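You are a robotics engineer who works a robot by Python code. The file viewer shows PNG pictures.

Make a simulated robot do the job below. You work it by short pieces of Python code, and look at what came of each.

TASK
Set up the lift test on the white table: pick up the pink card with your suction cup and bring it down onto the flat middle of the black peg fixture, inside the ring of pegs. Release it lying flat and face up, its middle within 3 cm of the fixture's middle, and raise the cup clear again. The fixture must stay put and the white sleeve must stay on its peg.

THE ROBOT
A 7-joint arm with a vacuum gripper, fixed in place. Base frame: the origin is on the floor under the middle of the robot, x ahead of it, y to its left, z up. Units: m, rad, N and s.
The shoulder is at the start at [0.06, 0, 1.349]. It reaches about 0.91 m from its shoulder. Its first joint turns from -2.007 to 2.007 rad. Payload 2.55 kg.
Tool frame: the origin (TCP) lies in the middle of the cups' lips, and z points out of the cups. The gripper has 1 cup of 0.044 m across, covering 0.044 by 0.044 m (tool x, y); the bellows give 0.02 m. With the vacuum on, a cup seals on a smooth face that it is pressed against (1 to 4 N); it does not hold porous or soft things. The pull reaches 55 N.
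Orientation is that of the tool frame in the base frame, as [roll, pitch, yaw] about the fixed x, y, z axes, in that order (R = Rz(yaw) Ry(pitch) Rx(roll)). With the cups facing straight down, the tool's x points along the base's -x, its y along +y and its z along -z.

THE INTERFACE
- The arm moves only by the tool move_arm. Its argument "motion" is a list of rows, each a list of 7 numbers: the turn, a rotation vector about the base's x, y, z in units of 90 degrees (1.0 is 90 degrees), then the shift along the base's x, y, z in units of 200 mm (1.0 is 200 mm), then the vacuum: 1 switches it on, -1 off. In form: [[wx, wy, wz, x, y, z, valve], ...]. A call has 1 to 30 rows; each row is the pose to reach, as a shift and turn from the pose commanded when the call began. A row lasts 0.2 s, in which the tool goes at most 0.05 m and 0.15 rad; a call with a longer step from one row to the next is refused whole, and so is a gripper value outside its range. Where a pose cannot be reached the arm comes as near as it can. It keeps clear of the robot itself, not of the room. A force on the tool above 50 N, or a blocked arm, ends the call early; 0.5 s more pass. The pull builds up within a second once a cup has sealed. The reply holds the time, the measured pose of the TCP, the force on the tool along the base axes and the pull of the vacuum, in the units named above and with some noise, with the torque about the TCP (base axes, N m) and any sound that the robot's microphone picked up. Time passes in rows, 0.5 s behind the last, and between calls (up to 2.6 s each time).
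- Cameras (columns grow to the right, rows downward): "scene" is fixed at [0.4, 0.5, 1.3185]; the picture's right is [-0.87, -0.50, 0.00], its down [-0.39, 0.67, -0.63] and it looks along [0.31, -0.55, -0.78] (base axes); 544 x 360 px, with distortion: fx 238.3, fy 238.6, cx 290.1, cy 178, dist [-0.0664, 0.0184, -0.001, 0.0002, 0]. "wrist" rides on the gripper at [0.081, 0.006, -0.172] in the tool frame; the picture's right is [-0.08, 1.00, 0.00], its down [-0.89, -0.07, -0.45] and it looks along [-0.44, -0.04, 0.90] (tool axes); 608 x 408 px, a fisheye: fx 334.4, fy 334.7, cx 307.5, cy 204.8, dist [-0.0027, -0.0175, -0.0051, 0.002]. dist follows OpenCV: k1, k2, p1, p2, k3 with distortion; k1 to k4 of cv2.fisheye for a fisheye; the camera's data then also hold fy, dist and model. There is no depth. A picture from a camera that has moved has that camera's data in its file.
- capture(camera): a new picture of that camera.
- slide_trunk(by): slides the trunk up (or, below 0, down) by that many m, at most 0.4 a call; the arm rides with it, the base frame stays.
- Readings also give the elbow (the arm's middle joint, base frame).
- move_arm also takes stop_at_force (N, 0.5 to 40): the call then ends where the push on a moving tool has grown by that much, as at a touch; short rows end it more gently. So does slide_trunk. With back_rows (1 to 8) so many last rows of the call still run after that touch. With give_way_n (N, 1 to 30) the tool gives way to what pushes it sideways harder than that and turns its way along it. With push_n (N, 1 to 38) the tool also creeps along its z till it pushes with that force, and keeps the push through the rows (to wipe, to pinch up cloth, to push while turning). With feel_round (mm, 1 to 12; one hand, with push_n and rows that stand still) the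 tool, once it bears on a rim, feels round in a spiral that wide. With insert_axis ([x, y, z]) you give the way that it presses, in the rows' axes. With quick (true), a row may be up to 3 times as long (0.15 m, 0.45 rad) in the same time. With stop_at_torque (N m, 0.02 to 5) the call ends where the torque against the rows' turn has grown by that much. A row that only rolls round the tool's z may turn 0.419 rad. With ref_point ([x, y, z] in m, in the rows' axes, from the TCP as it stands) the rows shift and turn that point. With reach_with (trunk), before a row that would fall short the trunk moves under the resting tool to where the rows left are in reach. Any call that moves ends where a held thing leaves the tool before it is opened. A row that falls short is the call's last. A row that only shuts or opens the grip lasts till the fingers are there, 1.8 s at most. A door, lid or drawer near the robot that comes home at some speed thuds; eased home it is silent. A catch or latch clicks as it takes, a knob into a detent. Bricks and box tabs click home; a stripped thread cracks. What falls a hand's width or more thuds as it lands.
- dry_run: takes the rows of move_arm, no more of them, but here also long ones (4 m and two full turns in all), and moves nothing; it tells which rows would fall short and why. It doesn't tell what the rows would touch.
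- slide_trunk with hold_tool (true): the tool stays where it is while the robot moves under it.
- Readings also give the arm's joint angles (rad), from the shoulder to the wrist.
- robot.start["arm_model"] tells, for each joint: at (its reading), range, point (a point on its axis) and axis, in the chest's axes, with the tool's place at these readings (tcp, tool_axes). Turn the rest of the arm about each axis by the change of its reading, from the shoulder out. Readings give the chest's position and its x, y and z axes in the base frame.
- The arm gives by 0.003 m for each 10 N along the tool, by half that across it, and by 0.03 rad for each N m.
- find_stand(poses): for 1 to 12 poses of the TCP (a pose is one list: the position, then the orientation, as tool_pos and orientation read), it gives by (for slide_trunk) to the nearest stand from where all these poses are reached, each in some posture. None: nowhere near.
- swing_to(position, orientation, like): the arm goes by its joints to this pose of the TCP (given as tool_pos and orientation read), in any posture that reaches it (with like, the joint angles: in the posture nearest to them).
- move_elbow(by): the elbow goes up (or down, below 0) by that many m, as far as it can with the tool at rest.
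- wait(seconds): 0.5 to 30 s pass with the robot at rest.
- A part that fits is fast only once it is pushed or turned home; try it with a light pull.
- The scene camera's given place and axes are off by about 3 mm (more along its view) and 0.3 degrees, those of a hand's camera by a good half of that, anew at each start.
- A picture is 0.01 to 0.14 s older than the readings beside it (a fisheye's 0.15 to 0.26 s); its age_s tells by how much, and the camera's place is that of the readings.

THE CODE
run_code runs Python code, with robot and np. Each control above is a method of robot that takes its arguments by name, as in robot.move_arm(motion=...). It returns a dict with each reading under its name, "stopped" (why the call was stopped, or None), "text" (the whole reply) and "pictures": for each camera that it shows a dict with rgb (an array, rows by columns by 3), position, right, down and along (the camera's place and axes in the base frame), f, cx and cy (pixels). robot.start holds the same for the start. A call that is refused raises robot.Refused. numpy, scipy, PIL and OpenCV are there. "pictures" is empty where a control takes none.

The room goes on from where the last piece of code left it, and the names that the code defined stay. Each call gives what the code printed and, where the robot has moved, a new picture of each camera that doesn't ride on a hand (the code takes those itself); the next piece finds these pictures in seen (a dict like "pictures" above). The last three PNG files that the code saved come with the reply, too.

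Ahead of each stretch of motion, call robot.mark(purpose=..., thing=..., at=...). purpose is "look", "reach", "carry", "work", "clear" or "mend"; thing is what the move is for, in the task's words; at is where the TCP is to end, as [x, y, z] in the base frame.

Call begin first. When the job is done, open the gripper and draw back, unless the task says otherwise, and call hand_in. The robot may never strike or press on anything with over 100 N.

Request:
begin()

```text
The code runs in /workdir/runs/start0.
clock: 0.0
tool_pos: [0.4925, -0.1718, 1.0062]
orientation: [-3.14, -0.001, 3.142]
contact_force: [0.3, -0.3, 0.0]
moment: [-0.01, 0.01, 0.01]
pull: 0.1
joint angles: [0.38, 0.609, 0.515, 1.381, 0.0, 0.637, -0.38]
elbow: [0.2906, -0.0906, 1.5148]
trunk travel left (down, up): [-0.901, 0.089]
chest position: [0.001, 0.0004, 1.3491]
chest axes: [[1.0, 0.0004, -0.0011], [-0.0004, 1.0, -0.0004], [0.0011, 0.0004, 1.0]]
at 0 s; pictures: scene
```

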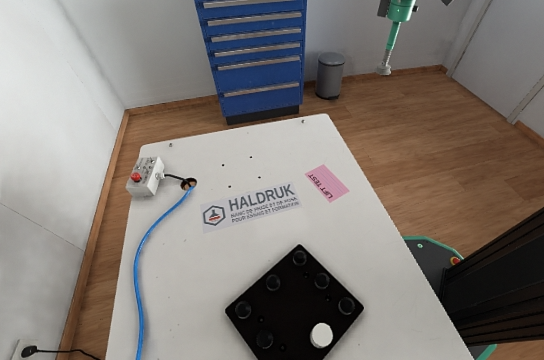

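```python
import cv2, json
from PIL import Image
print({k:v for k,v in robot.start.items() if k not in('pictures',)})
s=robot.capture(camera='scene'); w=robot.capture(camera='wrist')
S=s['pictures']['scene']; W=w['pictures']['wrist']
for P in (S,W): print({k:v for k,v in P.items() if k!='rgb'})
Image.fromarray(S['rgb']).resize((1632,1080),Image.BICUBIC).save('s0.png')
Image.fromarray(W['rgb']).resize((1216,816),Image.BICUBIC).save('w0.png')
```

```text
{'stopped': None, 'text': 'clock: 0.0\ntool_pos: [0.4925, -0.1718, 1.0062]\norientation: [-3.14, -0.001, 3.142]\ncontact_force: [0.3, -0.3, 0.0]\nmoment: [-0.01, 0.01, 0.01]\npull: 0.1\njoint angles: [0.38, 0.609, 0.515, 1.381, 0.0, 0.637, -0.38]\nelbow: [0.2906, -0.0906, 1.5148]\ntrunk travel left (down, up): [-0.901, 0.089]\nchest position: [0.001, 0.0004, 1.3491]\nchest axes: [[1.0, 0.0004, -0.0011], [-0.0004, 1.0, -0.0004], [0.0011, 0.0004, 1.0]]', 'clock': 0.0, 'tool_pos': [0.4925, -0.1718, 1.0062], 'orientation': [-3.14, -0.001, 3.142], 'contact_force': [0.3, -0.3, 0.0], 'moment': [-0.01, 0.01, 0.01], 'pull': 0.1, 'joint angles': [0.38, 0.609, 0.515, 1.381, 0.0, 0.637, -0.38], 'elbow': [0.2906, -0.0906, 1.5148], 'trunk travel left (down, up)': [-0.901, 0.089], 'chest position': [0.001, 0.0004, 1.3491], 'chest axes': [[1.0, 0.0004, -0.0011], [-0.0004, 1.0, -0.0004], [0.0011, 0.0004, 1.0]], 'arm_model': {'at': [0.37961, 0.60964, 0.51487, 1.38003, 0.0, 0.63687, -0.38013], 'range': [[-1.95477, 1.95477], [-0.31416, 2.70526], [-0.45379, 1.65806], [0.03491, 2.56563], [-2.86234, 2.86234], [-2.00713, 0.95993], [-3.00197, 3.00197]], 'point': [[0.0586, -0.0005, -0.0997], [0.0585, -0.0005, 0.0003], [0.1418, -0.0338, 0.129], [0.2875, -0.092, 0.1646], [0.3702, -0.1249, 0.1045], [0.4892, -0.1723, -0.0683], [0.4892, -0.1722, -0.1383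]], 'axis': [[0.0011, 0.0004, -1.0], [0.3706, 0.9288, 0.0007], [0.3706, 0.9288, 0.0007], [0.3706, 0.9288, 0.0007], [0.5532, -0.2201, -0.8034], [0.3706, 0.9288, 0.0007], [0.0011, 0.0003, -1.0]], 'slides': [False, False, False, False, False, False, False], 'tcp': [0.4895, -0.1722, -0.3413], 'tool_axes': [[-1.0, -0.0004, -0.0011], [-0.0004, 1.0, 0.0003], [0.0011, 0.0003, -1.0]]}}
{'position': array([0.4   , 0.5   , 1.3185]), 'right': array([-0.8665, -0.4991,  0.    ]), 'down': array([-0.3879,  0.6733, -0.6294]), 'along': array([ 0.3142, -0.5454, -0.777 ]), 'f': 238.3, 'cx': 290.1, 'cy': 178.0, 'fy': 238.6, 'dist': array([-0.0664,  0.0184, -0.001 ,  0.0002,  0.    ]), 'model': 'radial', 'age_s': 0.119}
{'position': array([ 0.4118, -0.1654,  1.1788]), 'right': array([ 0.0774,  0.997 , -0.0011]), 'down': array([ 0.8932, -0.0688,  0.4443]), 'along': array([ 0.4429, -0.0354, -0.8959]), 'f': 334.4, 'cx': 307.5, 'cy': 204.8, 'fy': 334.7, 'dist': array([-0.0027, -0.0175, -0.0051,  0.002 ]), 'model': 'fisheye', 'age_s': 0.208}
at 0 s; pictures: s0.png, w0.png
```

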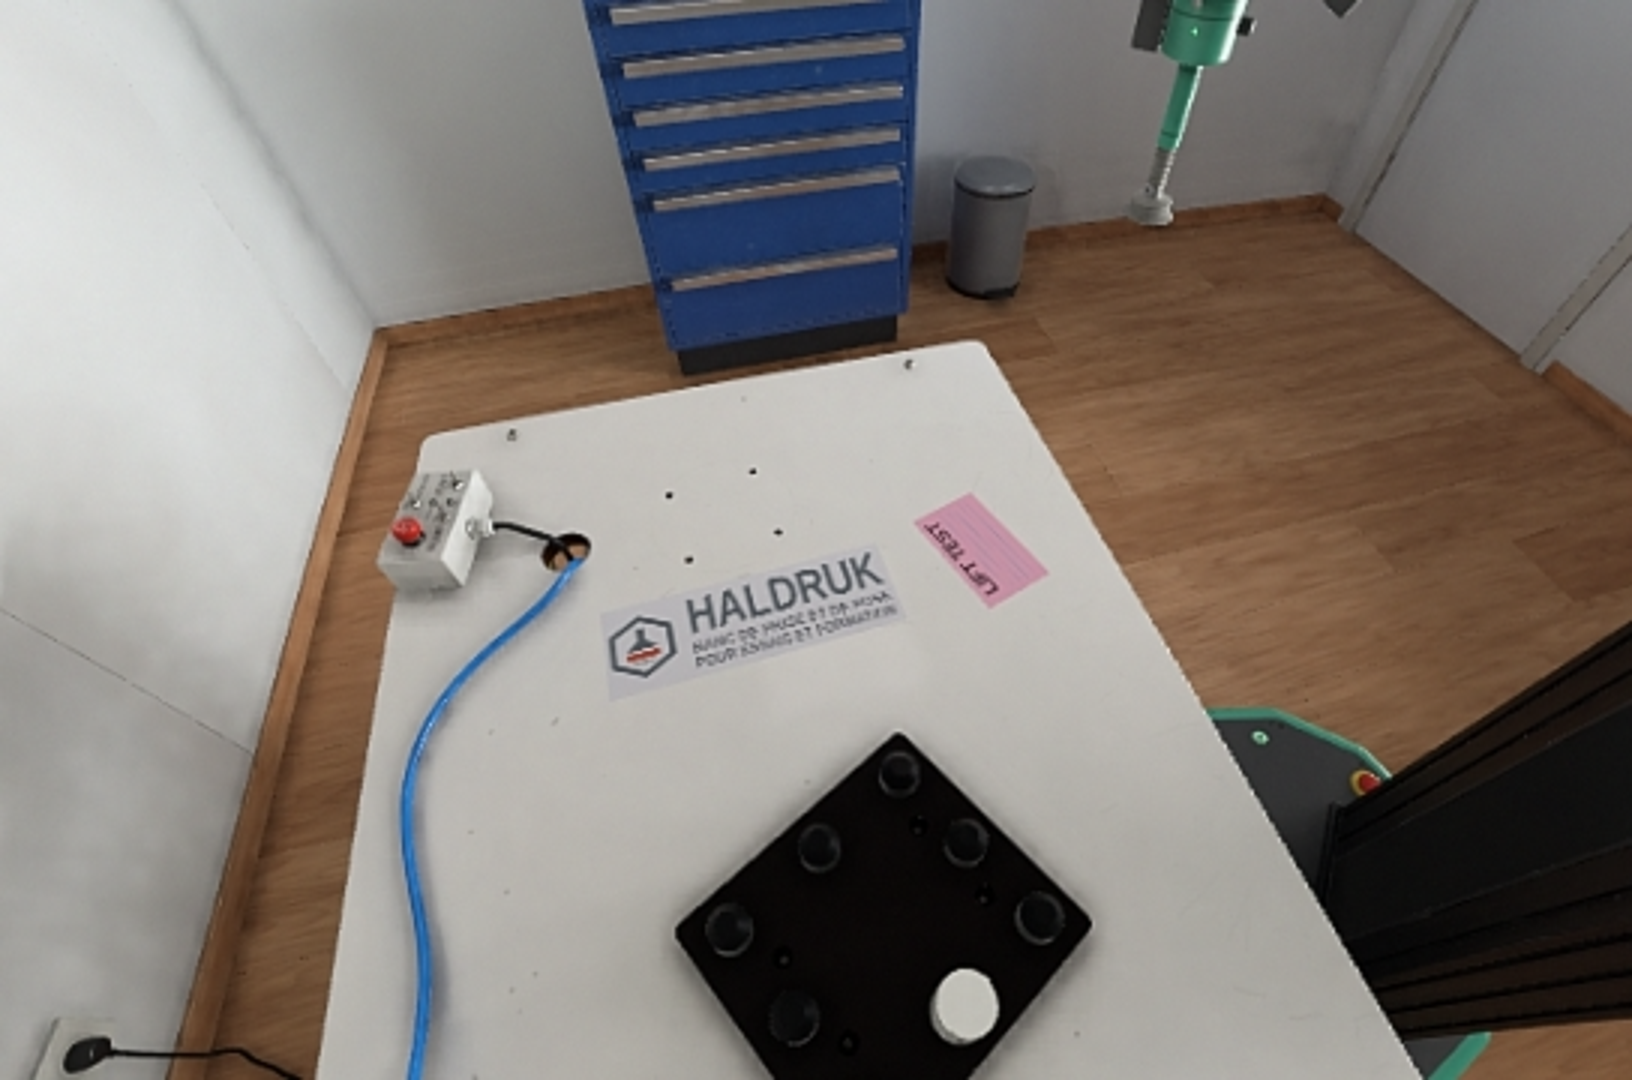

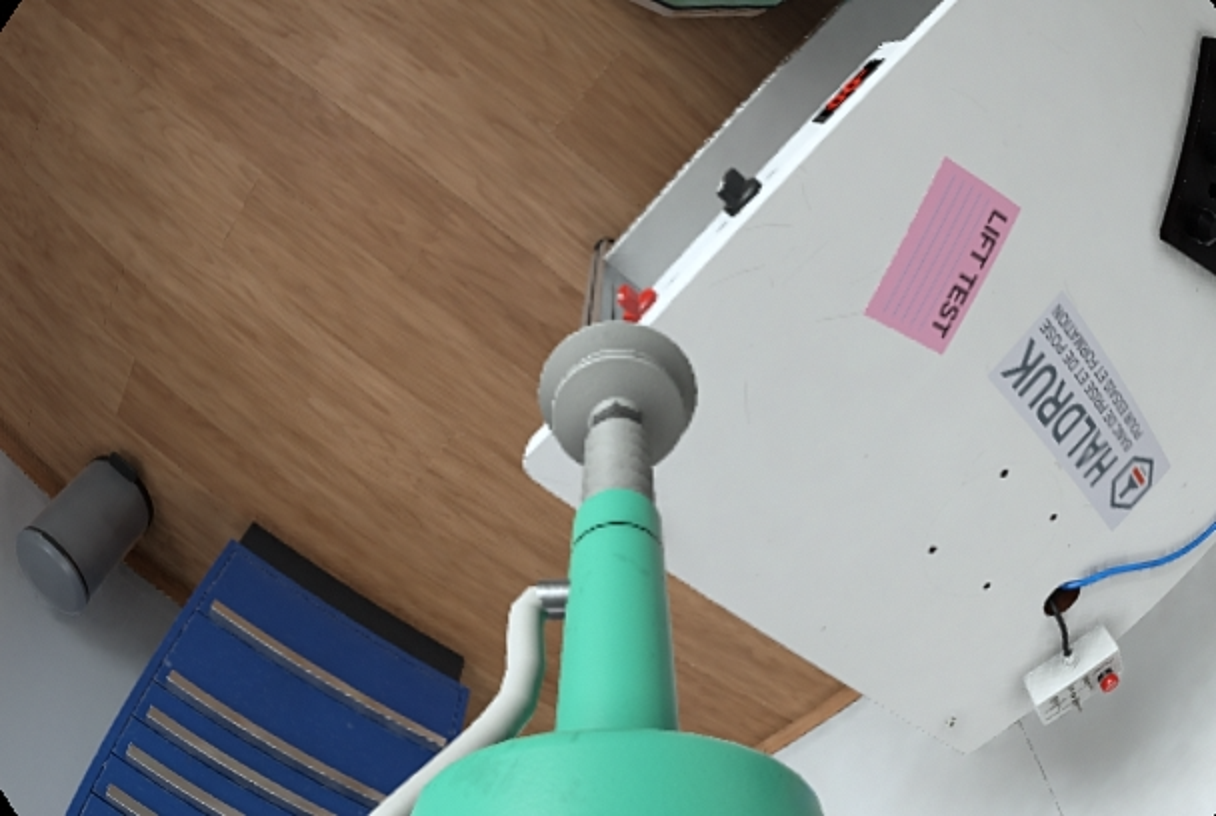

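```python
def ray(P,uv):
    uv=np.array(uv,float).reshape(-1,1,2)
    K=np.array([[P['f'],0,P['cx']],[0,P['fy'],P['cy']],[0,0,1]])
    if P['model']=='fisheye': n=cv2.fisheye.undistortPoints(uv,K,np.array(P['dist'],float))
    else: n=cv2.undistortPointsIter(uv,K,np.array(P['dist'],float),None,None,(3,100,1e-9))
    n=n.reshape(-1,2)
    d=n[:,:1]*P['right']+n[:,1:]*P['down']+P['along']
    return d/np.linalg.norm(d,axis=1,keepdims=True)
def proj(P,X):
    X=np.array(X,float).reshape(-1,3)-P['position']
    c=np.stack([X@P['right'],X@P['down'],X@P['along']],1)
    K=np.array([[P['f'],0,P['cx']],[0,P['fy'],P['cy']],[0,0,1]])
    if P['model']=='fisheye': return cv2.fisheye.projectPoints(c.reshape(-1,1,3),np.zeros(3),np.zeros(3),K,np.array(P['dist'],float))[0].reshape(-1,2)
    return cv2.projectPoints(c,np.zeros(3),np.zeros(3),K,np.array(P['dist'],float))[0].reshape(-1,2)
def tri(obs):
    A=np.zeros((3,3));b=np.zeros(3);L=[]
    for P,uv in obs:
        d=ray(P,uv)[0];M=np.eye(3)-np.outer(d,d);A+=M;b+=M@P['position'];L.append((M,P['position']))
    X=np.linalg.solve(A,b)
    return X,[np.linalg.norm(M@(X-p)) for M,p in L]
def onz(P,uv,z):
    d=ray(P,uv);return P['position']+d*((z-P['position'][2])/d[:,2:])
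s3=lambda u,v:((u+.5)/3-.5,(v+.5)/3-.5)
w2=lambda u,v:((u+.5)/2-.5,(v+.5)/2-.5)
pairs={'c1':((971,492),(865,313)),'c2':((1049,573),(946,156)),'c3':((992,609),(1021,208)),'c4':((914,522),(943,354)),
'h1':((753,471),(932.5,549.5)),'h2':((669,495),(987,586)),'h3':((778,532),(1004,473)),'h4':((689,560),(1053,517)),'fix':((899,732),(1160,236))}
for k,(a,b) in pairs.items():
    X,e=tri([(S,s3(*a)),(W,w2(*b))]);print(k,X.round(4),np.round(e,4))
ims=[robot.capture(camera='scene')['pictures']['scene']['rgb'].astype(float) for i in range(8)]
Sa=np.mean(ims,0)
c=Sa[230:360,210:380]
g=(255*np.clip(c/120,0,1)**0.6).astype(np.uint8)
Image.fromarray(g).resize((170*8,130*8),Image.BICUBIC).save('fix.png')
```

```text
c1 [ 0.5634 -0.0019  0.7517] [0.0025 0.0025]
c2 [0.4513 0.0564 0.7512] [0.0027 0.0027]
c3 [0.4844 0.1229 0.7512] [0.0013 0.0013]
c4 [0.5976 0.0653 0.7511] [0.002 0.002]
h1 [0.786  0.0887 0.7501] [0.0021 0.0021]
h2 [0.8438 0.1631 0.7504] [0.0019 0.0019]
h3 [0.7122 0.1465 0.7503] [0.0023 0.0023]
h4 [0.7696 0.2206 0.7502] [0.0017 0.0017]
fix [0.4989 0.2769 0.7571] [0.0032 0.0032]
at 0 s; pictures: fix.png
```

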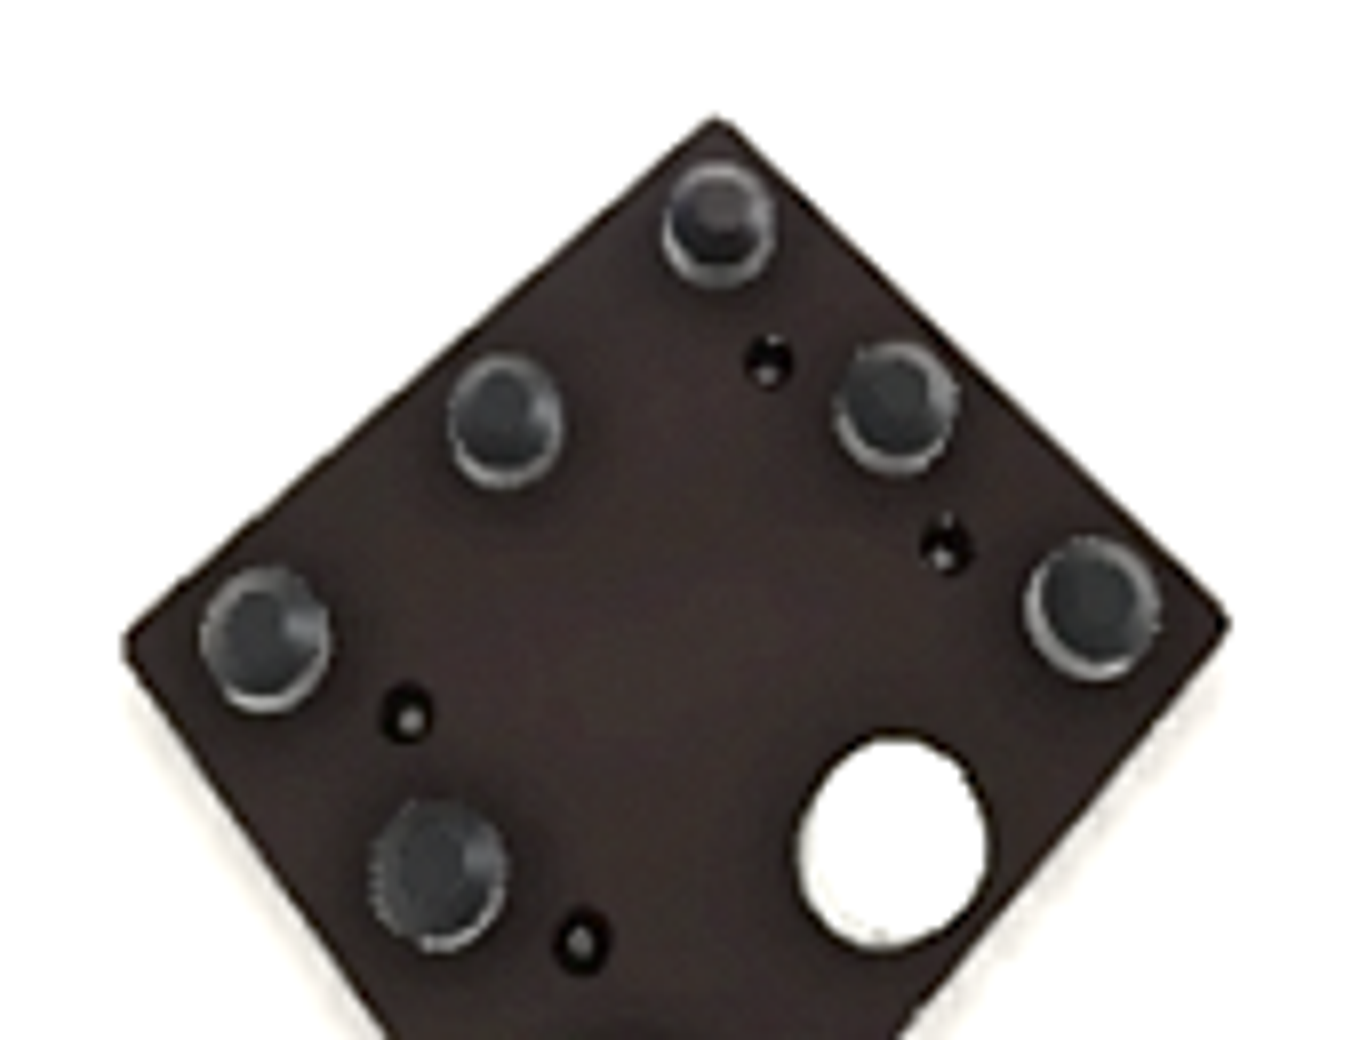

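```python
f8=lambda u,v:(210+(u+.5)/8-.5,230+(v+.5)/8-.5)
pts={'A':(717,110),'B':(1236,622),'D':(117,646),'e1':(388,1036),'e2':(900,1036),'p1':(718,225),'p2':(897,407),'p3':(1092,607),'p4':(505,420),'p5':(265,640),'p6':(440,875),'sl':(893,843),'k1':(769,360),'k2':(946,547),'k3':(407,712),'k4':(582,940)}
for z in (0.765,0.775):
    print(z)
    Q={k:onz(S,f8(*v),z)[0] for k,v in pts.items()}
    for k in Q: print(k,Q[k].round(4))
    print('ctr',(Q['B']+Q['D'])/2,(Q['p2']+Q['p6'])/2,(Q['p3']+Q['p5'])/2,(Q['k1']+Q['k2']+Q['k3']+Q['k4'])/4)
    for a,b in(('A','B'),('A','D'),('p2','p6'),('p4','sl')):
        d=Q[b]-Q[a];print(a,b,np.linalg.norm(d),np.degrees(np.arctan2(d[1],d[0])))
for P,f,i in((S,s3,0),(W,w2,1)):
    C=np.array([onz(P,f(*pairs[k][i]),0.7505)[0] for k in('c1','c2','c3','c4')]);print(C.round(4),C.mean(0))
    d=C[0]-C[1]+C[3]-C[2];print(np.degrees(np.arctan2(d[1],d[0])),np.linalg.norm(d)/2,np.linalg.norm(C[2]-C[1]+C[3]-C[0])/2)
def topview(P,z,x0,x1,y0,y1,res=0.0005,rgb=None):
    xs=np.arange(x1,x0,-res);ys=np.arange(y1,y0,-res)
    X,Y=np.meshgrid(xs,ys,indexing='ij')
    uv=proj(P,np.stack([X,Y,np.full_like(X,z)],-1).reshape(-1,3)).reshape(X.shape+(2,)).astype(np.float32)
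    return cv2.remap(P['rgb'] if rgb is None else rgb,uv[...,0],uv[...,1],cv2.INTER_CUBIC)
gam=lambda a,g=.55:(255*(np.clip(a,0,255)/255.)**g).astype(np.uint8)
Image.fromarray(topview(S,.77,.2,.7,-.05,.65,.0007,gam(Sa))).save('top.png')
```

```text
0.765
A [0.5015 0.2792 0.765 ]
B [0.3129 0.3381 0.765 ]
D [0.5654 0.49   0.765 ]
e1 [0.4563 0.524  0.765 ]
e2 [0.3513 0.4635 0.765 ]
p1 [0.4838 0.3108 0.765 ]
p2 [0.4152 0.3319 0.765 ]
p3 [0.3477 0.3533 0.765 ]
p4 [0.5085 0.3896 0.765 ]
p5 [0.5328 0.4689 0.765 ]
p6 [0.4638 0.4901 0.765 ]
sl [0.3701 0.4282 0.765 ]
k1 [0.4524 0.3382 0.765 ]
k2 [0.3878 0.3587 0.765 ]
k3 [0.4911 0.4641 0.765 ]
k4 [0.4266 0.4842 0.765 ]
ctr [0.43915201 0.41406551 0.765     ] [0.43950397 0.41100367 0.765     ] [0.44024735 0.41109217 0.765     ] [0.43947138 0.41127029 0.765     ]
A B 0.19757676779332492 162.63916591879797
A D 0.22033471611722596 73.12024560980032
p2 p6 0.1654914504997496 72.90106193657793
p4 sl 0.1436742473387321 164.3848799818635
0.775
A [0.4996 0.2832 0.775 ]
B [0.3144 0.341  0.775 ]
D [0.5624 0.4902 0.775 ]
e1 [0.4552 0.5235 0.775 ]
e2 [0.3522 0.4641 0.775 ]
p1 [0.4823 0.3142 0.775 ]
p2 [0.4149 0.335  0.775 ]
p3 [0.3486 0.3559 0.775 ]
p4 [0.5065 0.3915 0.775 ]
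p5 [0.5304 0.4695 0.775 ]
p6 [0.4627 0.4903 0.775 ]
sl [0.3706 0.4295 0.775 ]
k1 [0.4515 0.3411 0.775 ]
k2 [0.388  0.3612 0.775 ]
k3 [0.4895 0.4647 0.775 ]
k4 [0.4261 0.4845 0.775 ]
ctr [0.43844466 0.41561808 0.775     ] [0.43879026 0.41261155 0.775     ] [0.4395202  0.41269845 0.775     ] [0.43875825 0.41287336 0.775     ]
A B 0.19400717849263244 162.63916591879794
A D 0.2163539624385046 73.12024560980034
p2 p6 0.16250154172829967 72.90106193657793
p4 sl 0.14107850664607208 164.38487998186352
[[ 0.5664 -0.0038  0.7505]
 [ 0.4541  0.0557  0.7505]
 [ 0.4858  0.1223  0.7505]
 [ 0.5999  0.0642  0.7505]] [0.52656405 0.05960001 0.7505    ]
-27.459254944928183 0.1275660643980758 0.07476764428128668
[[ 0.5612 -0.0017  0.7505]
 [ 0.4487  0.0566  0.7505]
 [ 0.4833  0.1233  0.7505]
 [ 0.5957  0.0653  0.7505]] [0.52222264 0.06089487 0.7505    ]
-27.345419995027346 0.12659469055484696 0.07524903546309947
at 0 s; pictures: top.png
```

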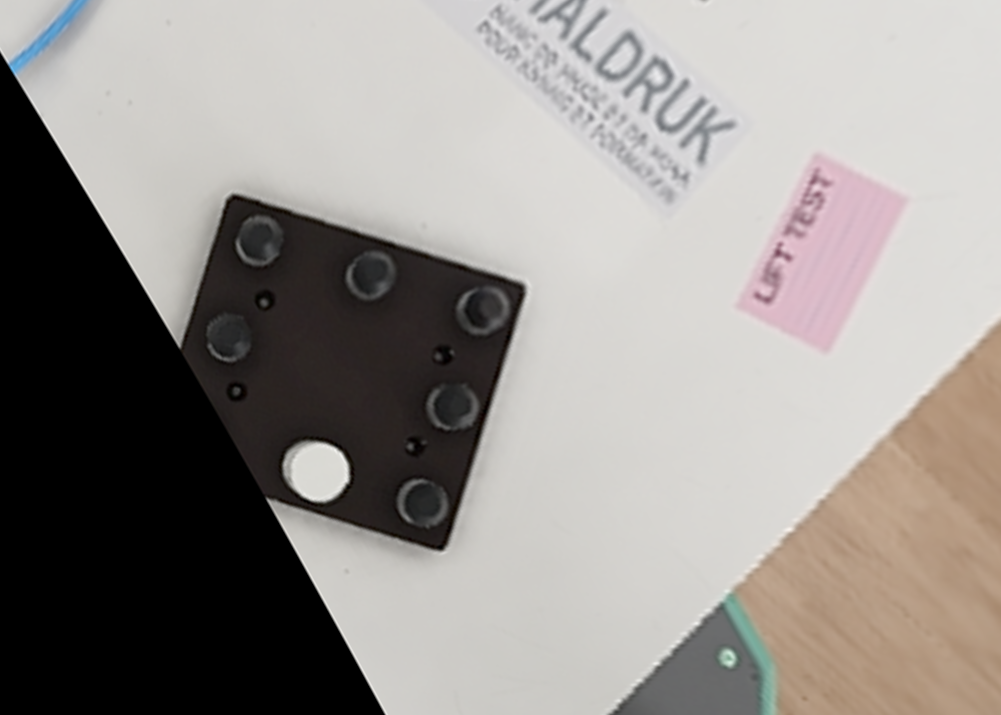

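```python
from scipy.spatial.transform import Rotation as Rot
R0=Rot.from_euler('xyz',robot.start['orientation']).as_matrix();p0=np.array(robot.start['tool_pos'])
def camat(p,yaw):
    Rz=Rot.from_euler('z',yaw,degrees=True).as_matrix();P=dict(W)
    P['position']=np.array(p)+Rz@(W['position']-p0)
    for k in('right','down','along'):P[k]=Rz@W[k]
    return P
FC=np.array([[.5015,.279,.765],[.313,.338,.765],[.377,.549,.765],[.565,.49,.765]])
for z in(.88,.82,.76):
  for yaw in(0,20,40,50,60,80):
    print(z,yaw,proj(camat([.524,.06,z],yaw),FC).round(0).tolist())
for yaw in(50,):
    rows=[[0,0,yaw/90,*((np.array([.524,.06,.85])-p0)/.2),-1],[0,0,yaw/90,*((np.array([.524,.06,.745])-p0)/.2),-1],[0,0,(yaw-80)/90,*((np.array([.439,.412,.85])-p0)/.2),-1],[0,0,(yaw-80)/90,*((np.array([.439,.412,.755])-p0)/.2),-1]]
    print(robot.dry_run(motion=rows)['text'])
```

```text
0.88 0 [[524.0, 114.0], [557.0, -47.0], [652.0, 45.0], [624.0, 169.0]]
0.88 20 [[511.0, 184.0], [596.0, 53.0], [649.0, 162.0], [582.0, 262.0]]
0.88 40 [[477.0, 243.0], [595.0, 152.0], [608.0, 262.0], [517.0, 333.0]]
0.88 50 [[454.0, 266.0], [582.0, 197.0], [577.0, 304.0], [478.0, 359.0]]
0.88 60 [[429.0, 286.0], [562.0, 238.0], [540.0, 340.0], [437.0, 380.0]]
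0.88 80 [[371.0, 312.0], [506.0, 305.0], [455.0, 393.0], [348.0, 402.0]]
0.82 0 [[560.0, 131.0], [591.0, -52.0], [679.0, 54.0], [651.0, 188.0]]
0.82 20 [[541.0, 210.0], [632.0, 61.0], [673.0, 178.0], [604.0, 286.0]]
0.82 40 [[500.0, 275.0], [627.0, 171.0], [628.0, 284.0], [532.0, 360.0]]
0.82 50 [[474.0, 300.0], [610.0, 220.0], [594.0, 328.0], [490.0, 388.0]]
0.82 60 [[444.0, 322.0], [587.0, 264.0], [554.0, 365.0], [446.0, 409.0]]
0.82 80 [[378.0, 350.0], [524.0, 336.0], [464.0, 420.0], [351.0, 433.0]]
0.76 0 [[605.0, 154.0], [630.0, -55.0], [707.0, 65.0], [679.0, 209.0]]
0.76 20 [[578.0, 244.0], [671.0, 74.0], [698.0, 196.0], [626.0, 313.0]]
0.76 40 [[527.0, 315.0], [660.0, 194.0], [647.0, 307.0], [548.0, 391.0]]
0.76 50 [[496.0, 343.0], [641.0, 247.0], [610.0, 353.0], [502.0, 419.0]]
0.76 60 [[461.0, 365.0], [613.0, 294.0], [568.0, 392.0], [454.0, 441.0]]
0.76 80 [[387.0, 396.0], [542.0, 370.0], [472.0, 448.0], [354.0, 466.0]]
would fall short: row 4 (row 4: the arm would meet the robot's body; short by 0.023 m and 0.0 rad; the last pose is in reach with the trunk moved by -0.15 m; with reach_with the robot looks for a place from which the rows are in reach)
at 0 s; pictures: scene
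```

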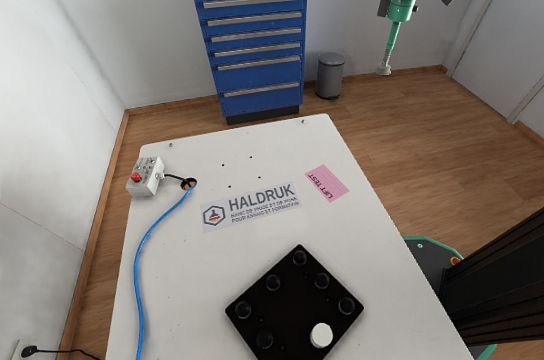

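```python
def ori(yaw): return (Rot.from_euler('z',yaw,degrees=True)*Rot.from_matrix(np.diag([-1.,1,-1]))).as_euler('xyz').tolist()
for y1,y2 in((50,-30),(60,-20),(80,0),(50,150),(0,100),(-40,60)):
    rows=[[0,0,y1/90,*((np.array([.524,.06,.85])-p0)/.2),-1],[0,0,y1/90,*((np.array([.524,.06,.742])-p0)/.2),-1],[0,0,y1/90,*((np.array([.524,.06,.85])-p0)/.2),-1],[0,0,y2/90,*((np.array([.439,.412,.85])-p0)/.2),-1],[0,0,y2/90,*((np.array([.439,.412,.755])-p0)/.2),-1]]
    print(y1,y2,robot.dry_run(motion=rows)['text'])
    print('   ',robot.find_stand(poses=[[.524,.06,.86]+ori(y1),[.524,.06,.74]+ori(y1),[.439,.412,.88]+ori(y2),[.439,.412,.75]+ori(y2)])['text'])
```

```text
50 -30 would fall short: row 5 (row 5: the arm would meet the robot's body; short by 0.025 m and 0.0 rad; the last pose is in reach with the trunk moved by -0.15 m; with reach_with the robot looks for a place from which the rows are in reach)
    by: -0.2
60 -20 would fall short: row 5 (row 5: the arm would meet the robot's body; short by 0.023 m and 0.0 rad; the last pose is in reach with the trunk moved by -0.15 m; with reach_with the robot looks for a place from which the rows are in reach)
    by: -0.1
80 0 would fall short: row 5 (row 5: the arm would meet the robot's body; short by 0.028 m and 0.0 rad; the last pose is in reach with the trunk moved by -0.15 m; with reach_with the robot looks for a place from which the rows are in reach)
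    by: -0.2
50 150 would fall short: row 5 (row 5: the arm would meet the robot's body; short by 0.022 m and 0.0 rad; the last pose is in reach with the trunk moved by -0.15 m; with reach_with the robot looks for a place from which the rows are in reach)
    by: -0.1
0 100 would fall short: row 5 (row 5: the arm would meet the robot's body; short by 0.022 m and 0.0 rad; the last pose is in reach with the trunk moved by -0.15 m; with reach_with the robot looks for a place from which the rows are in reach)
    by: -0.1
-40 60 would fall short: row 5 (row 5: the arm would meet the robot's body; short by 0.022 m and 0.0 rad; the last pose is in reach with the trunk moved by -0.15 m; with reach_with the robot looks for a place from which the rows are in reach)
    by: -0.1
at 0 s; pictures: scene
```

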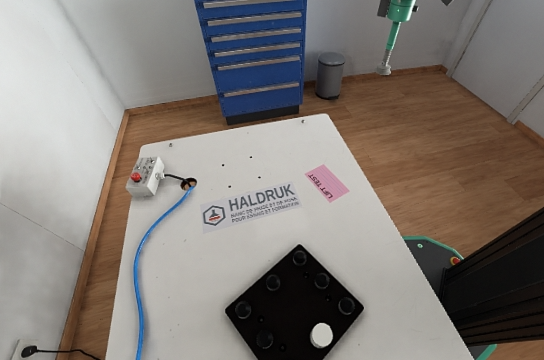

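```python
def show(r):
    print({k:r.get(k) for k in('stopped','clock','tool_pos','orientation','contact_force','moment','pull','joint angles','elbow')})
    for l in r['text'].split('\n'):
        if 'sound' in l or 'heard' in l: print(l)
def smooth(n):
    t=np.arange(1,n+1)/n;return (1-np.cos(np.pi*t))/2
def line(d,dyaw,n,v): return [[0,0,float(dyaw*s/90),*map(float,np.array(d)*s/.2),v] for s in smooth(n)]
hov=np.array([.5235,.0605,.83])
robot.mark(purpose='reach',thing='pink card',at=hov.tolist())
r=robot.slide_trunk(by=-0.16);show(r)
p=np.array(r['tool_pos'])
y1,y2=55,-25
print(robot.dry_run(motion=[[0,0,y/90,*((np.array(q)-p)/.2),-1] for y,q in((y1,hov),(y1,[.524,.06,.742]),(y1,[.524,.06,.85]),(y2,[.439,.412,.85]),(y2,[.439,.412,.75]))])['text'])
if r['stopped'] is None:
    r=robot.move_arm(motion=line(hov-p,y1,11,-1));show(r)
    def cap(c,n=6):
        L=[robot.capture(camera=c)['pictures'][c] for i in range(n)]
        P=dict(L[-1]);P['avg']=np.mean([l['rgb'].astype(float) for l in L],0)
        for k in('position','right','down','along'):P[k]=np.mean([l[k] for l in L],0)
        return P
    W1=cap('wrist')
    Image.fromarray(gam(W1['avg'],.7)).resize((1824,1224),Image.BICUBIC).save('w1.png')
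```

```text
{'stopped': None, 'clock': 2.6, 'tool_pos': [0.4922, -0.1714, 0.8472], 'orientation': [-3.14, -0.001, 3.142], 'contact_force': [-0.2, 0.2, -0.3], 'moment': [0.02, 0.0, 0.02], 'pull': 0.0, 'joint angles': [0.379, 0.606, 0.525, 1.372, -0.002, 0.641, -0.379], 'elbow': [0.2865, -0.0918, 1.352]}
every row is in reach
{'stopped': None, 'clock': 5.9, 'tool_pos': [0.5216, 0.0597, 0.8297], 'orientation': [3.14, -0.002, -2.181], 'contact_force': [0.2, 0.2, 0.3], 'moment': [0.01, -0.02, 0.01], 'pull': 0.1, 'joint angles': [-0.127, 0.649, 0.531, 1.346, -0.002, 0.618, -0.833], 'elbow': [0.3146, 0.0344, 1.3401]}
at 6 s; pictures: scene, w1.png
```

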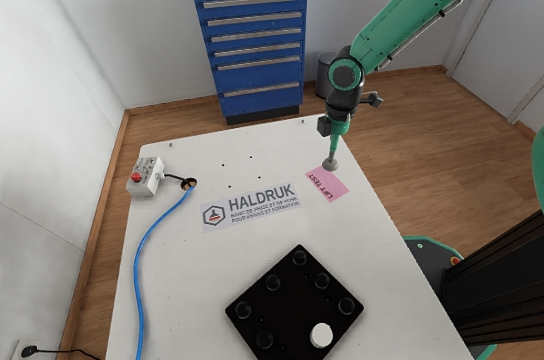

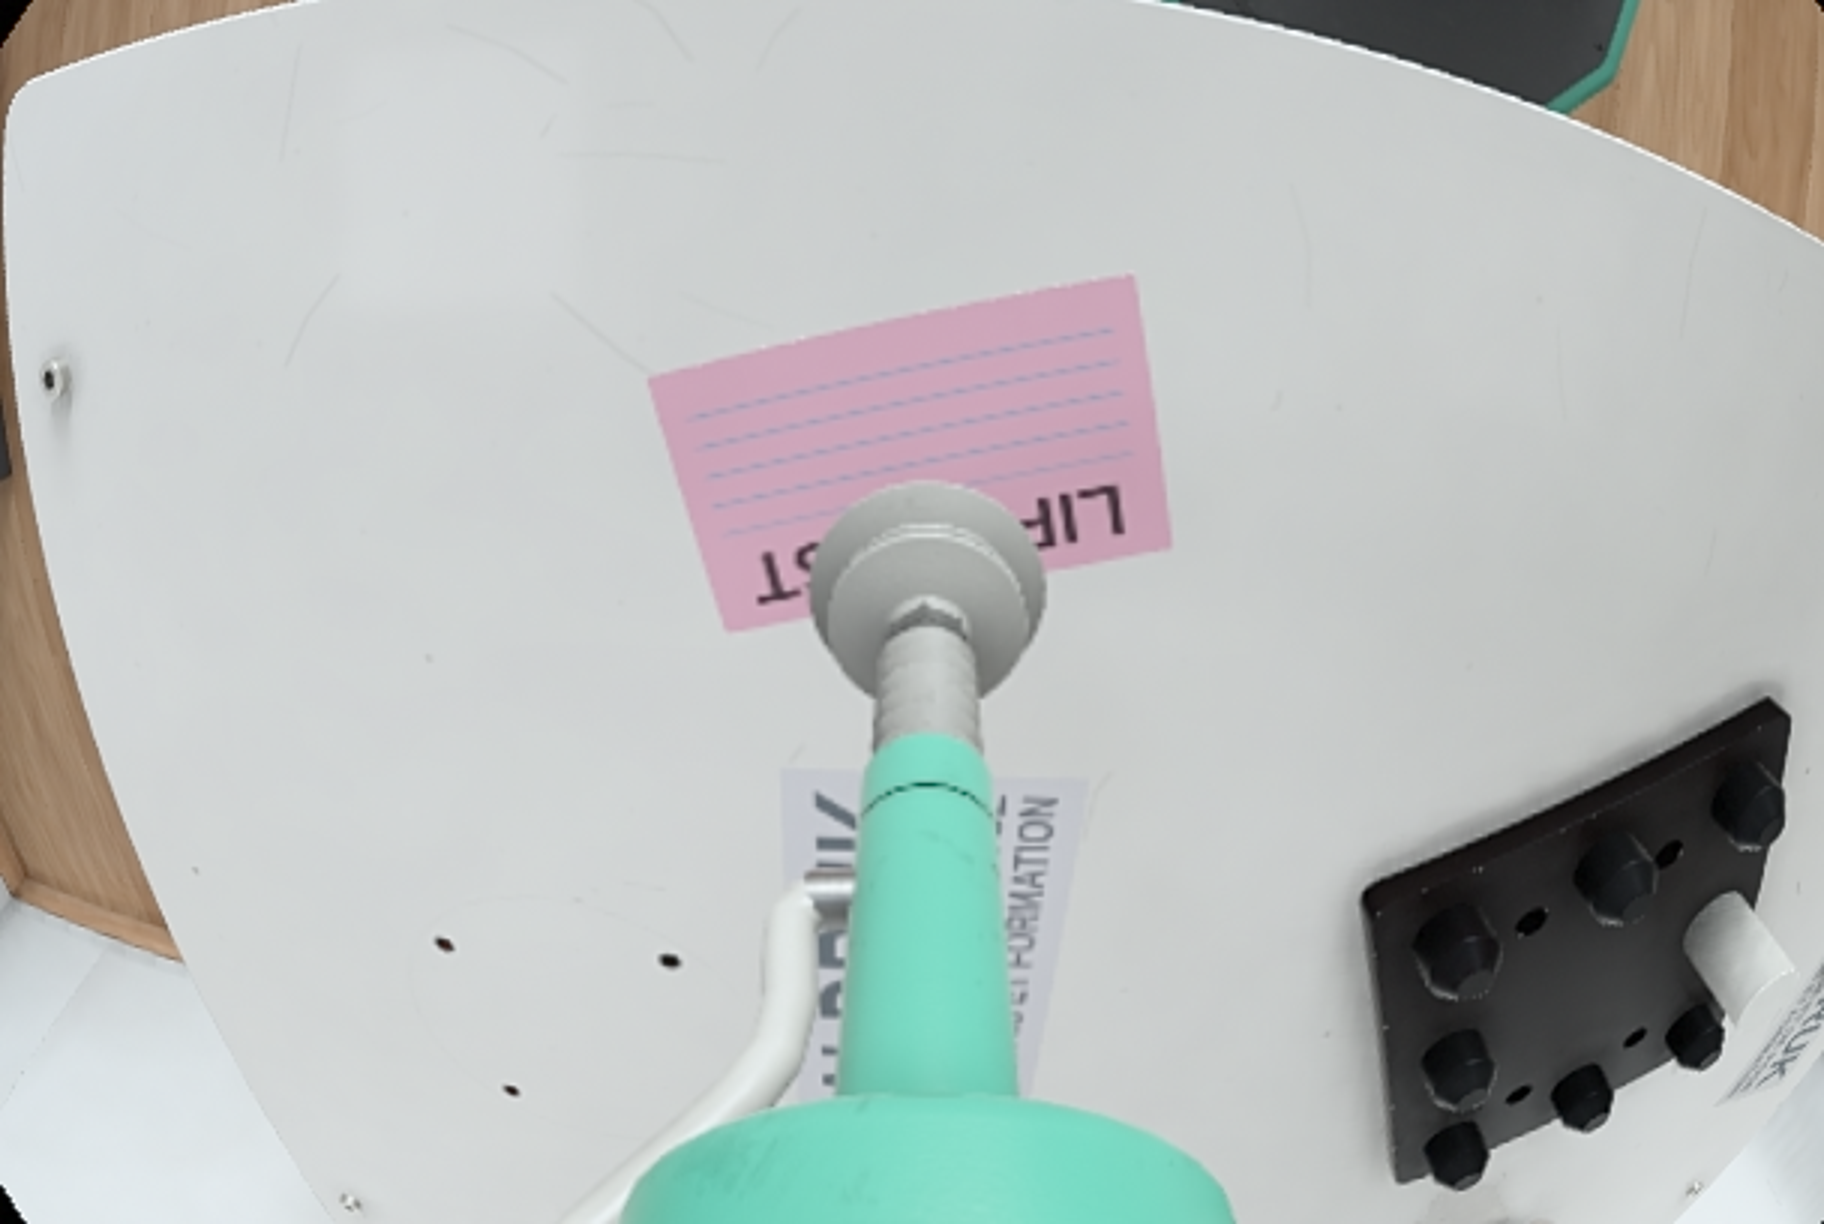

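```python
cmd=hov.copy()
c=W1['avg'][220:408,440:608]
Image.fromarray((255*np.clip(c/200,0,1)**0.55).astype(np.uint8)).resize((168*7,188*7),Image.BICUBIC).save('fixw.png')
cw={'c1':(647,377),'c2':(1134,273),'c3':(1172,547),'c4':(727,633)}
C=np.array([onz(W1,s3(*cw[k]),.7505)[0] for k in cw]);print(C.round(4),C.mean(0))
d=C[0]-C[1]+C[3]-C[2];print(np.degrees(np.arctan2(d[1],d[0])),np.linalg.norm(d)/2,np.linalg.norm(C[2]-C[1]+C[3]-C[0])/2)
for k in cw: print(k,tri([(W,w2(*pairs[k][1])),(W1,s3(*cw[k]))]),tri([(S,s3(*pairs[k][0])),(W1,s3(*cw[k]))]))
for k,uv in {'k1':(1531,921),'k2':(1669,854),'k3':(1518,1095),'k4':(1635,1037)}.items():
    print(k,tri([(S,f8(*pts[k])),(W1,s3(*uv))]))
for k,uv in {'h1':(444,944),'h2':(511,1090),'h3':(670,961)}.items():
    print(k,tri([(S,s3(*pairs[k][0])),(W1,s3(*uv))]),tri([(W,w2(*pairs[k][1])),(W1,s3(*uv))]))
```

```text
[[ 0.5606 -0.0062  0.7505]
 [ 0.4469  0.0528  0.7505]
 [ 0.4822  0.1209  0.7505]
 [ 0.5959  0.0619  0.7505]] [0.52137158 0.05734365 0.7505    ]
-27.434065914813015 0.12809746407607026 0.07669721524003388
c1 (array([ 0.55684169, -0.00608303,  0.76192027]), [np.float64(0.00031725110942842005), np.float64(0.00031725110942822863)]) (array([ 0.564859  , -0.00648714,  0.74635448]), [np.float64(0.002642130162001008), np.float64(0.0026421301620010522)])
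c2 (array([0.44783186, 0.05027979, 0.76252201]), [np.float64(0.0001724827983950487), np.float64(0.00017248279839508787)]) (array([0.45049477, 0.05380086, 0.7491509 ]), [np.float64(0.003820259551017248), np.float64(0.003820259551017355)])
c3 (array([0.48147419, 0.11522504, 0.76229208]), [np.float64(0.00022012542191486727), np.float64(0.00022012542191482228)]) (array([0.48410549, 0.12159817, 0.74951716]), [np.float64(0.0018695456507059531), np.float64(0.0018695456507058796)])
c4 (array([0.59059415, 0.05911844, 0.76173925]), [np.float64(0.0002947977888978575), np.float64(0.00029479778889774673)]) (array([0.59920526, 0.06263497, 0.74753219]), [np.float64(0.0016956551336926005), np.float64(0.0016956551336926242)])
k1 (array([0.44952984, 0.33808225, 0.76565482]), [np.float64(0.00281739453925368), np.float64(0.002817394539253532)])
k2 (array([0.38474514, 0.35839233, 0.76658789]), [np.float64(0.003135474127045209), np.float64(0.0031354741270452576)])
k3 (array([0.48887974, 0.46409603, 0.7663781 ]), [np.float64(0.0019960855287420136), np.float64(0.0019960855287417456)])
k4 (array([0.42407867, 0.48395197, 0.76668732]), [np.float64(0.0024283074090776908), np.float64(0.0024283074090776457)])
h1 (array([0.78958298, 0.08601286, 0.74650783]), [np.float64(0.0013112000761103756), np.float64(0.00131120007611044)]) (array([0.77726777, 0.08373021, 0.75591916]), [np.float64(0.0010226943141836771), np.float64(0.0010226943141835392)])
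h2 (array([0.84756548, 0.16088777, 0.74679589]), [np.float64(0.0012340097678911071), np.float64(0.0012340097678911206)]) (array([0.83512444, 0.15705972, 0.75506499]), [np.float64(0.0013940601465033402), np.float64(0.0013940601465034618)])
h3 (array([0.71447973, 0.14490613, 0.74748898]), [np.float64(0.001726212291192285), np.float64(0.0017262122911923209)]) (array([0.70411606, 0.14014129, 0.75689889]), [np.float64(0.0008074479409819757), np.float64(0.0008074479409817912)])
at 6 s; pictures: fixw.png
```

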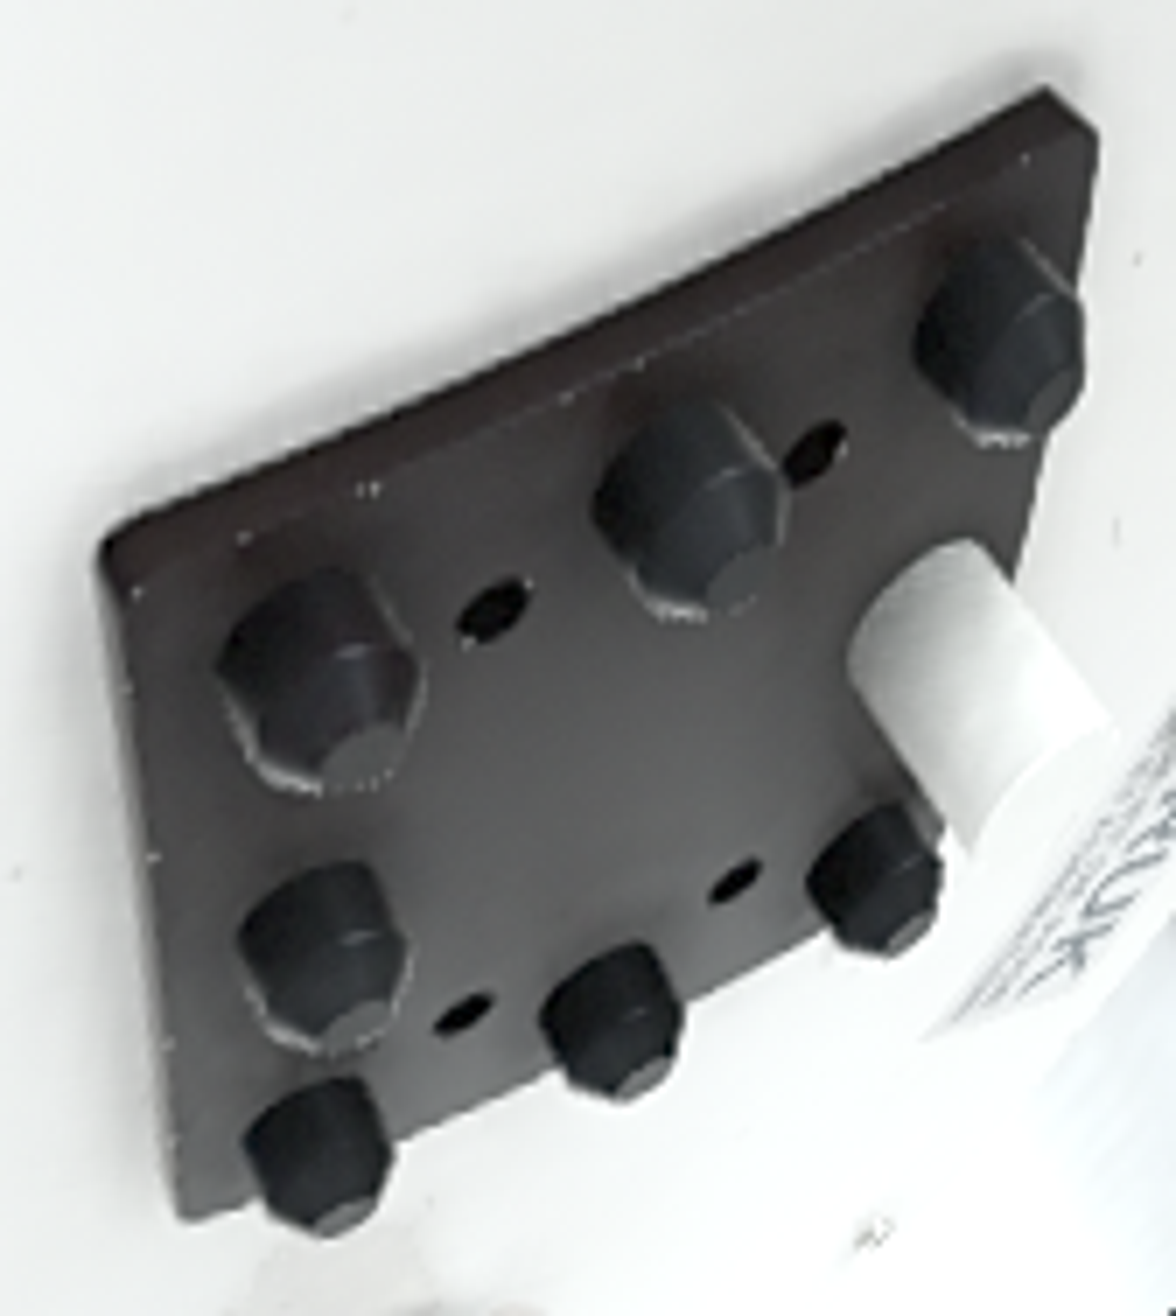

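```python
f7=lambda u,v:(440+(u+.5)/7-.5,220+(v+.5)/7-.5)
tops={'p1':((716,208),(362,757)),'p2':((900,394),(735,580)),'p3':((1100,598),(1051,395)),'p4':((497,409),(357,1022)),'p5':((250,633),(343,1218)),'p6':((428,873),(642,1081))}
for k,(a,b) in tops.items(): print(k,tri([(S,f8(*a)),(W1,f7(*b))]))
S1=cap('scene',12)
def model(cx,cy,ang,zt,a,b,rp,h1,h2,rt,rs,hs):
    u=np.array([np.cos(ang),np.sin(ang),0]);v=np.array([-u[1],u[0],0]);t=np.linspace(0,2*np.pi,60)
    L=[]
    for i in(-1,0,1):
        for j in(-1,0,1):
            if i==j==0: continue
            c=np.array([cx,cy,zt])+i*a*u+j*b*v
            for r_,h in(((rs,0),(rs,hs)) if (i,j)==(-1,0) else ((rp,0),(rp,h1),(rt,h2))):
                L.append(c+np.stack([r_*np.cos(t),r_*np.sin(t),0*t+h],1))
    return L
def overlay(P,L,box,sc,fn,mx=200,g=.55):
    x0,y0,x1,y1=box
    im=cv2.resize((255*np.clip(P['avg'][y0:y1,x0:x1]/mx,0,1)**g).astype(np.uint8),None,fx=sc,fy=sc,interpolation=cv2.INTER_CUBIC)
    for l in L:
        uv=(proj(P,l)-[x0,y0]+.5)*sc-.5
        cv2.polylines(im,[(uv*16).astype(np.int32)],True,(0,255,0),1,cv2.LINE_AA,4)
    Image.fromarray(im).save(fn)
overlay(S1,model(.4394,.4114,np.radians(-17.3),.766,.068,.080,.016,.02,.035,.008,.021,.055),(210,230,380,360),8,'o1.png',120,.6)
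overlay(W1,model(.4345,.4112,np.radians(-17.3),.766,.068,.080,.016,.02,.035,.008,.021,.055),(440,220,608,408),7,'o2.png',255)
```

```text
p1 (array([0.48016325, 0.31564302, 0.79119755]), [np.float64(0.0025440000194454065), np.float64(0.002544000019445481)])
p2 (array([0.41295914, 0.33615036, 0.79160759]), [np.float64(0.0022830006831708405), np.float64(0.002283000683170896)])
p3 (array([0.3458194 , 0.35633312, 0.79152616]), [np.float64(0.003519567356363757), np.float64(0.003519567356363723)])
p4 (array([0.50432038, 0.39350459, 0.79131942]), [np.float64(0.0023207044879836906), np.float64(0.0023207044879836316)])
p5 (array([0.52880096, 0.47107437, 0.79187538]), [np.float64(0.0016904972288512869), np.float64(0.0016904972288513127)])
p6 (array([0.46133275, 0.49153105, 0.79265482]), [np.float64(0.0019523000164383306), np.float64(0.0019523000164383623)])
at 6 s; pictures: o1.png, o2.png
```

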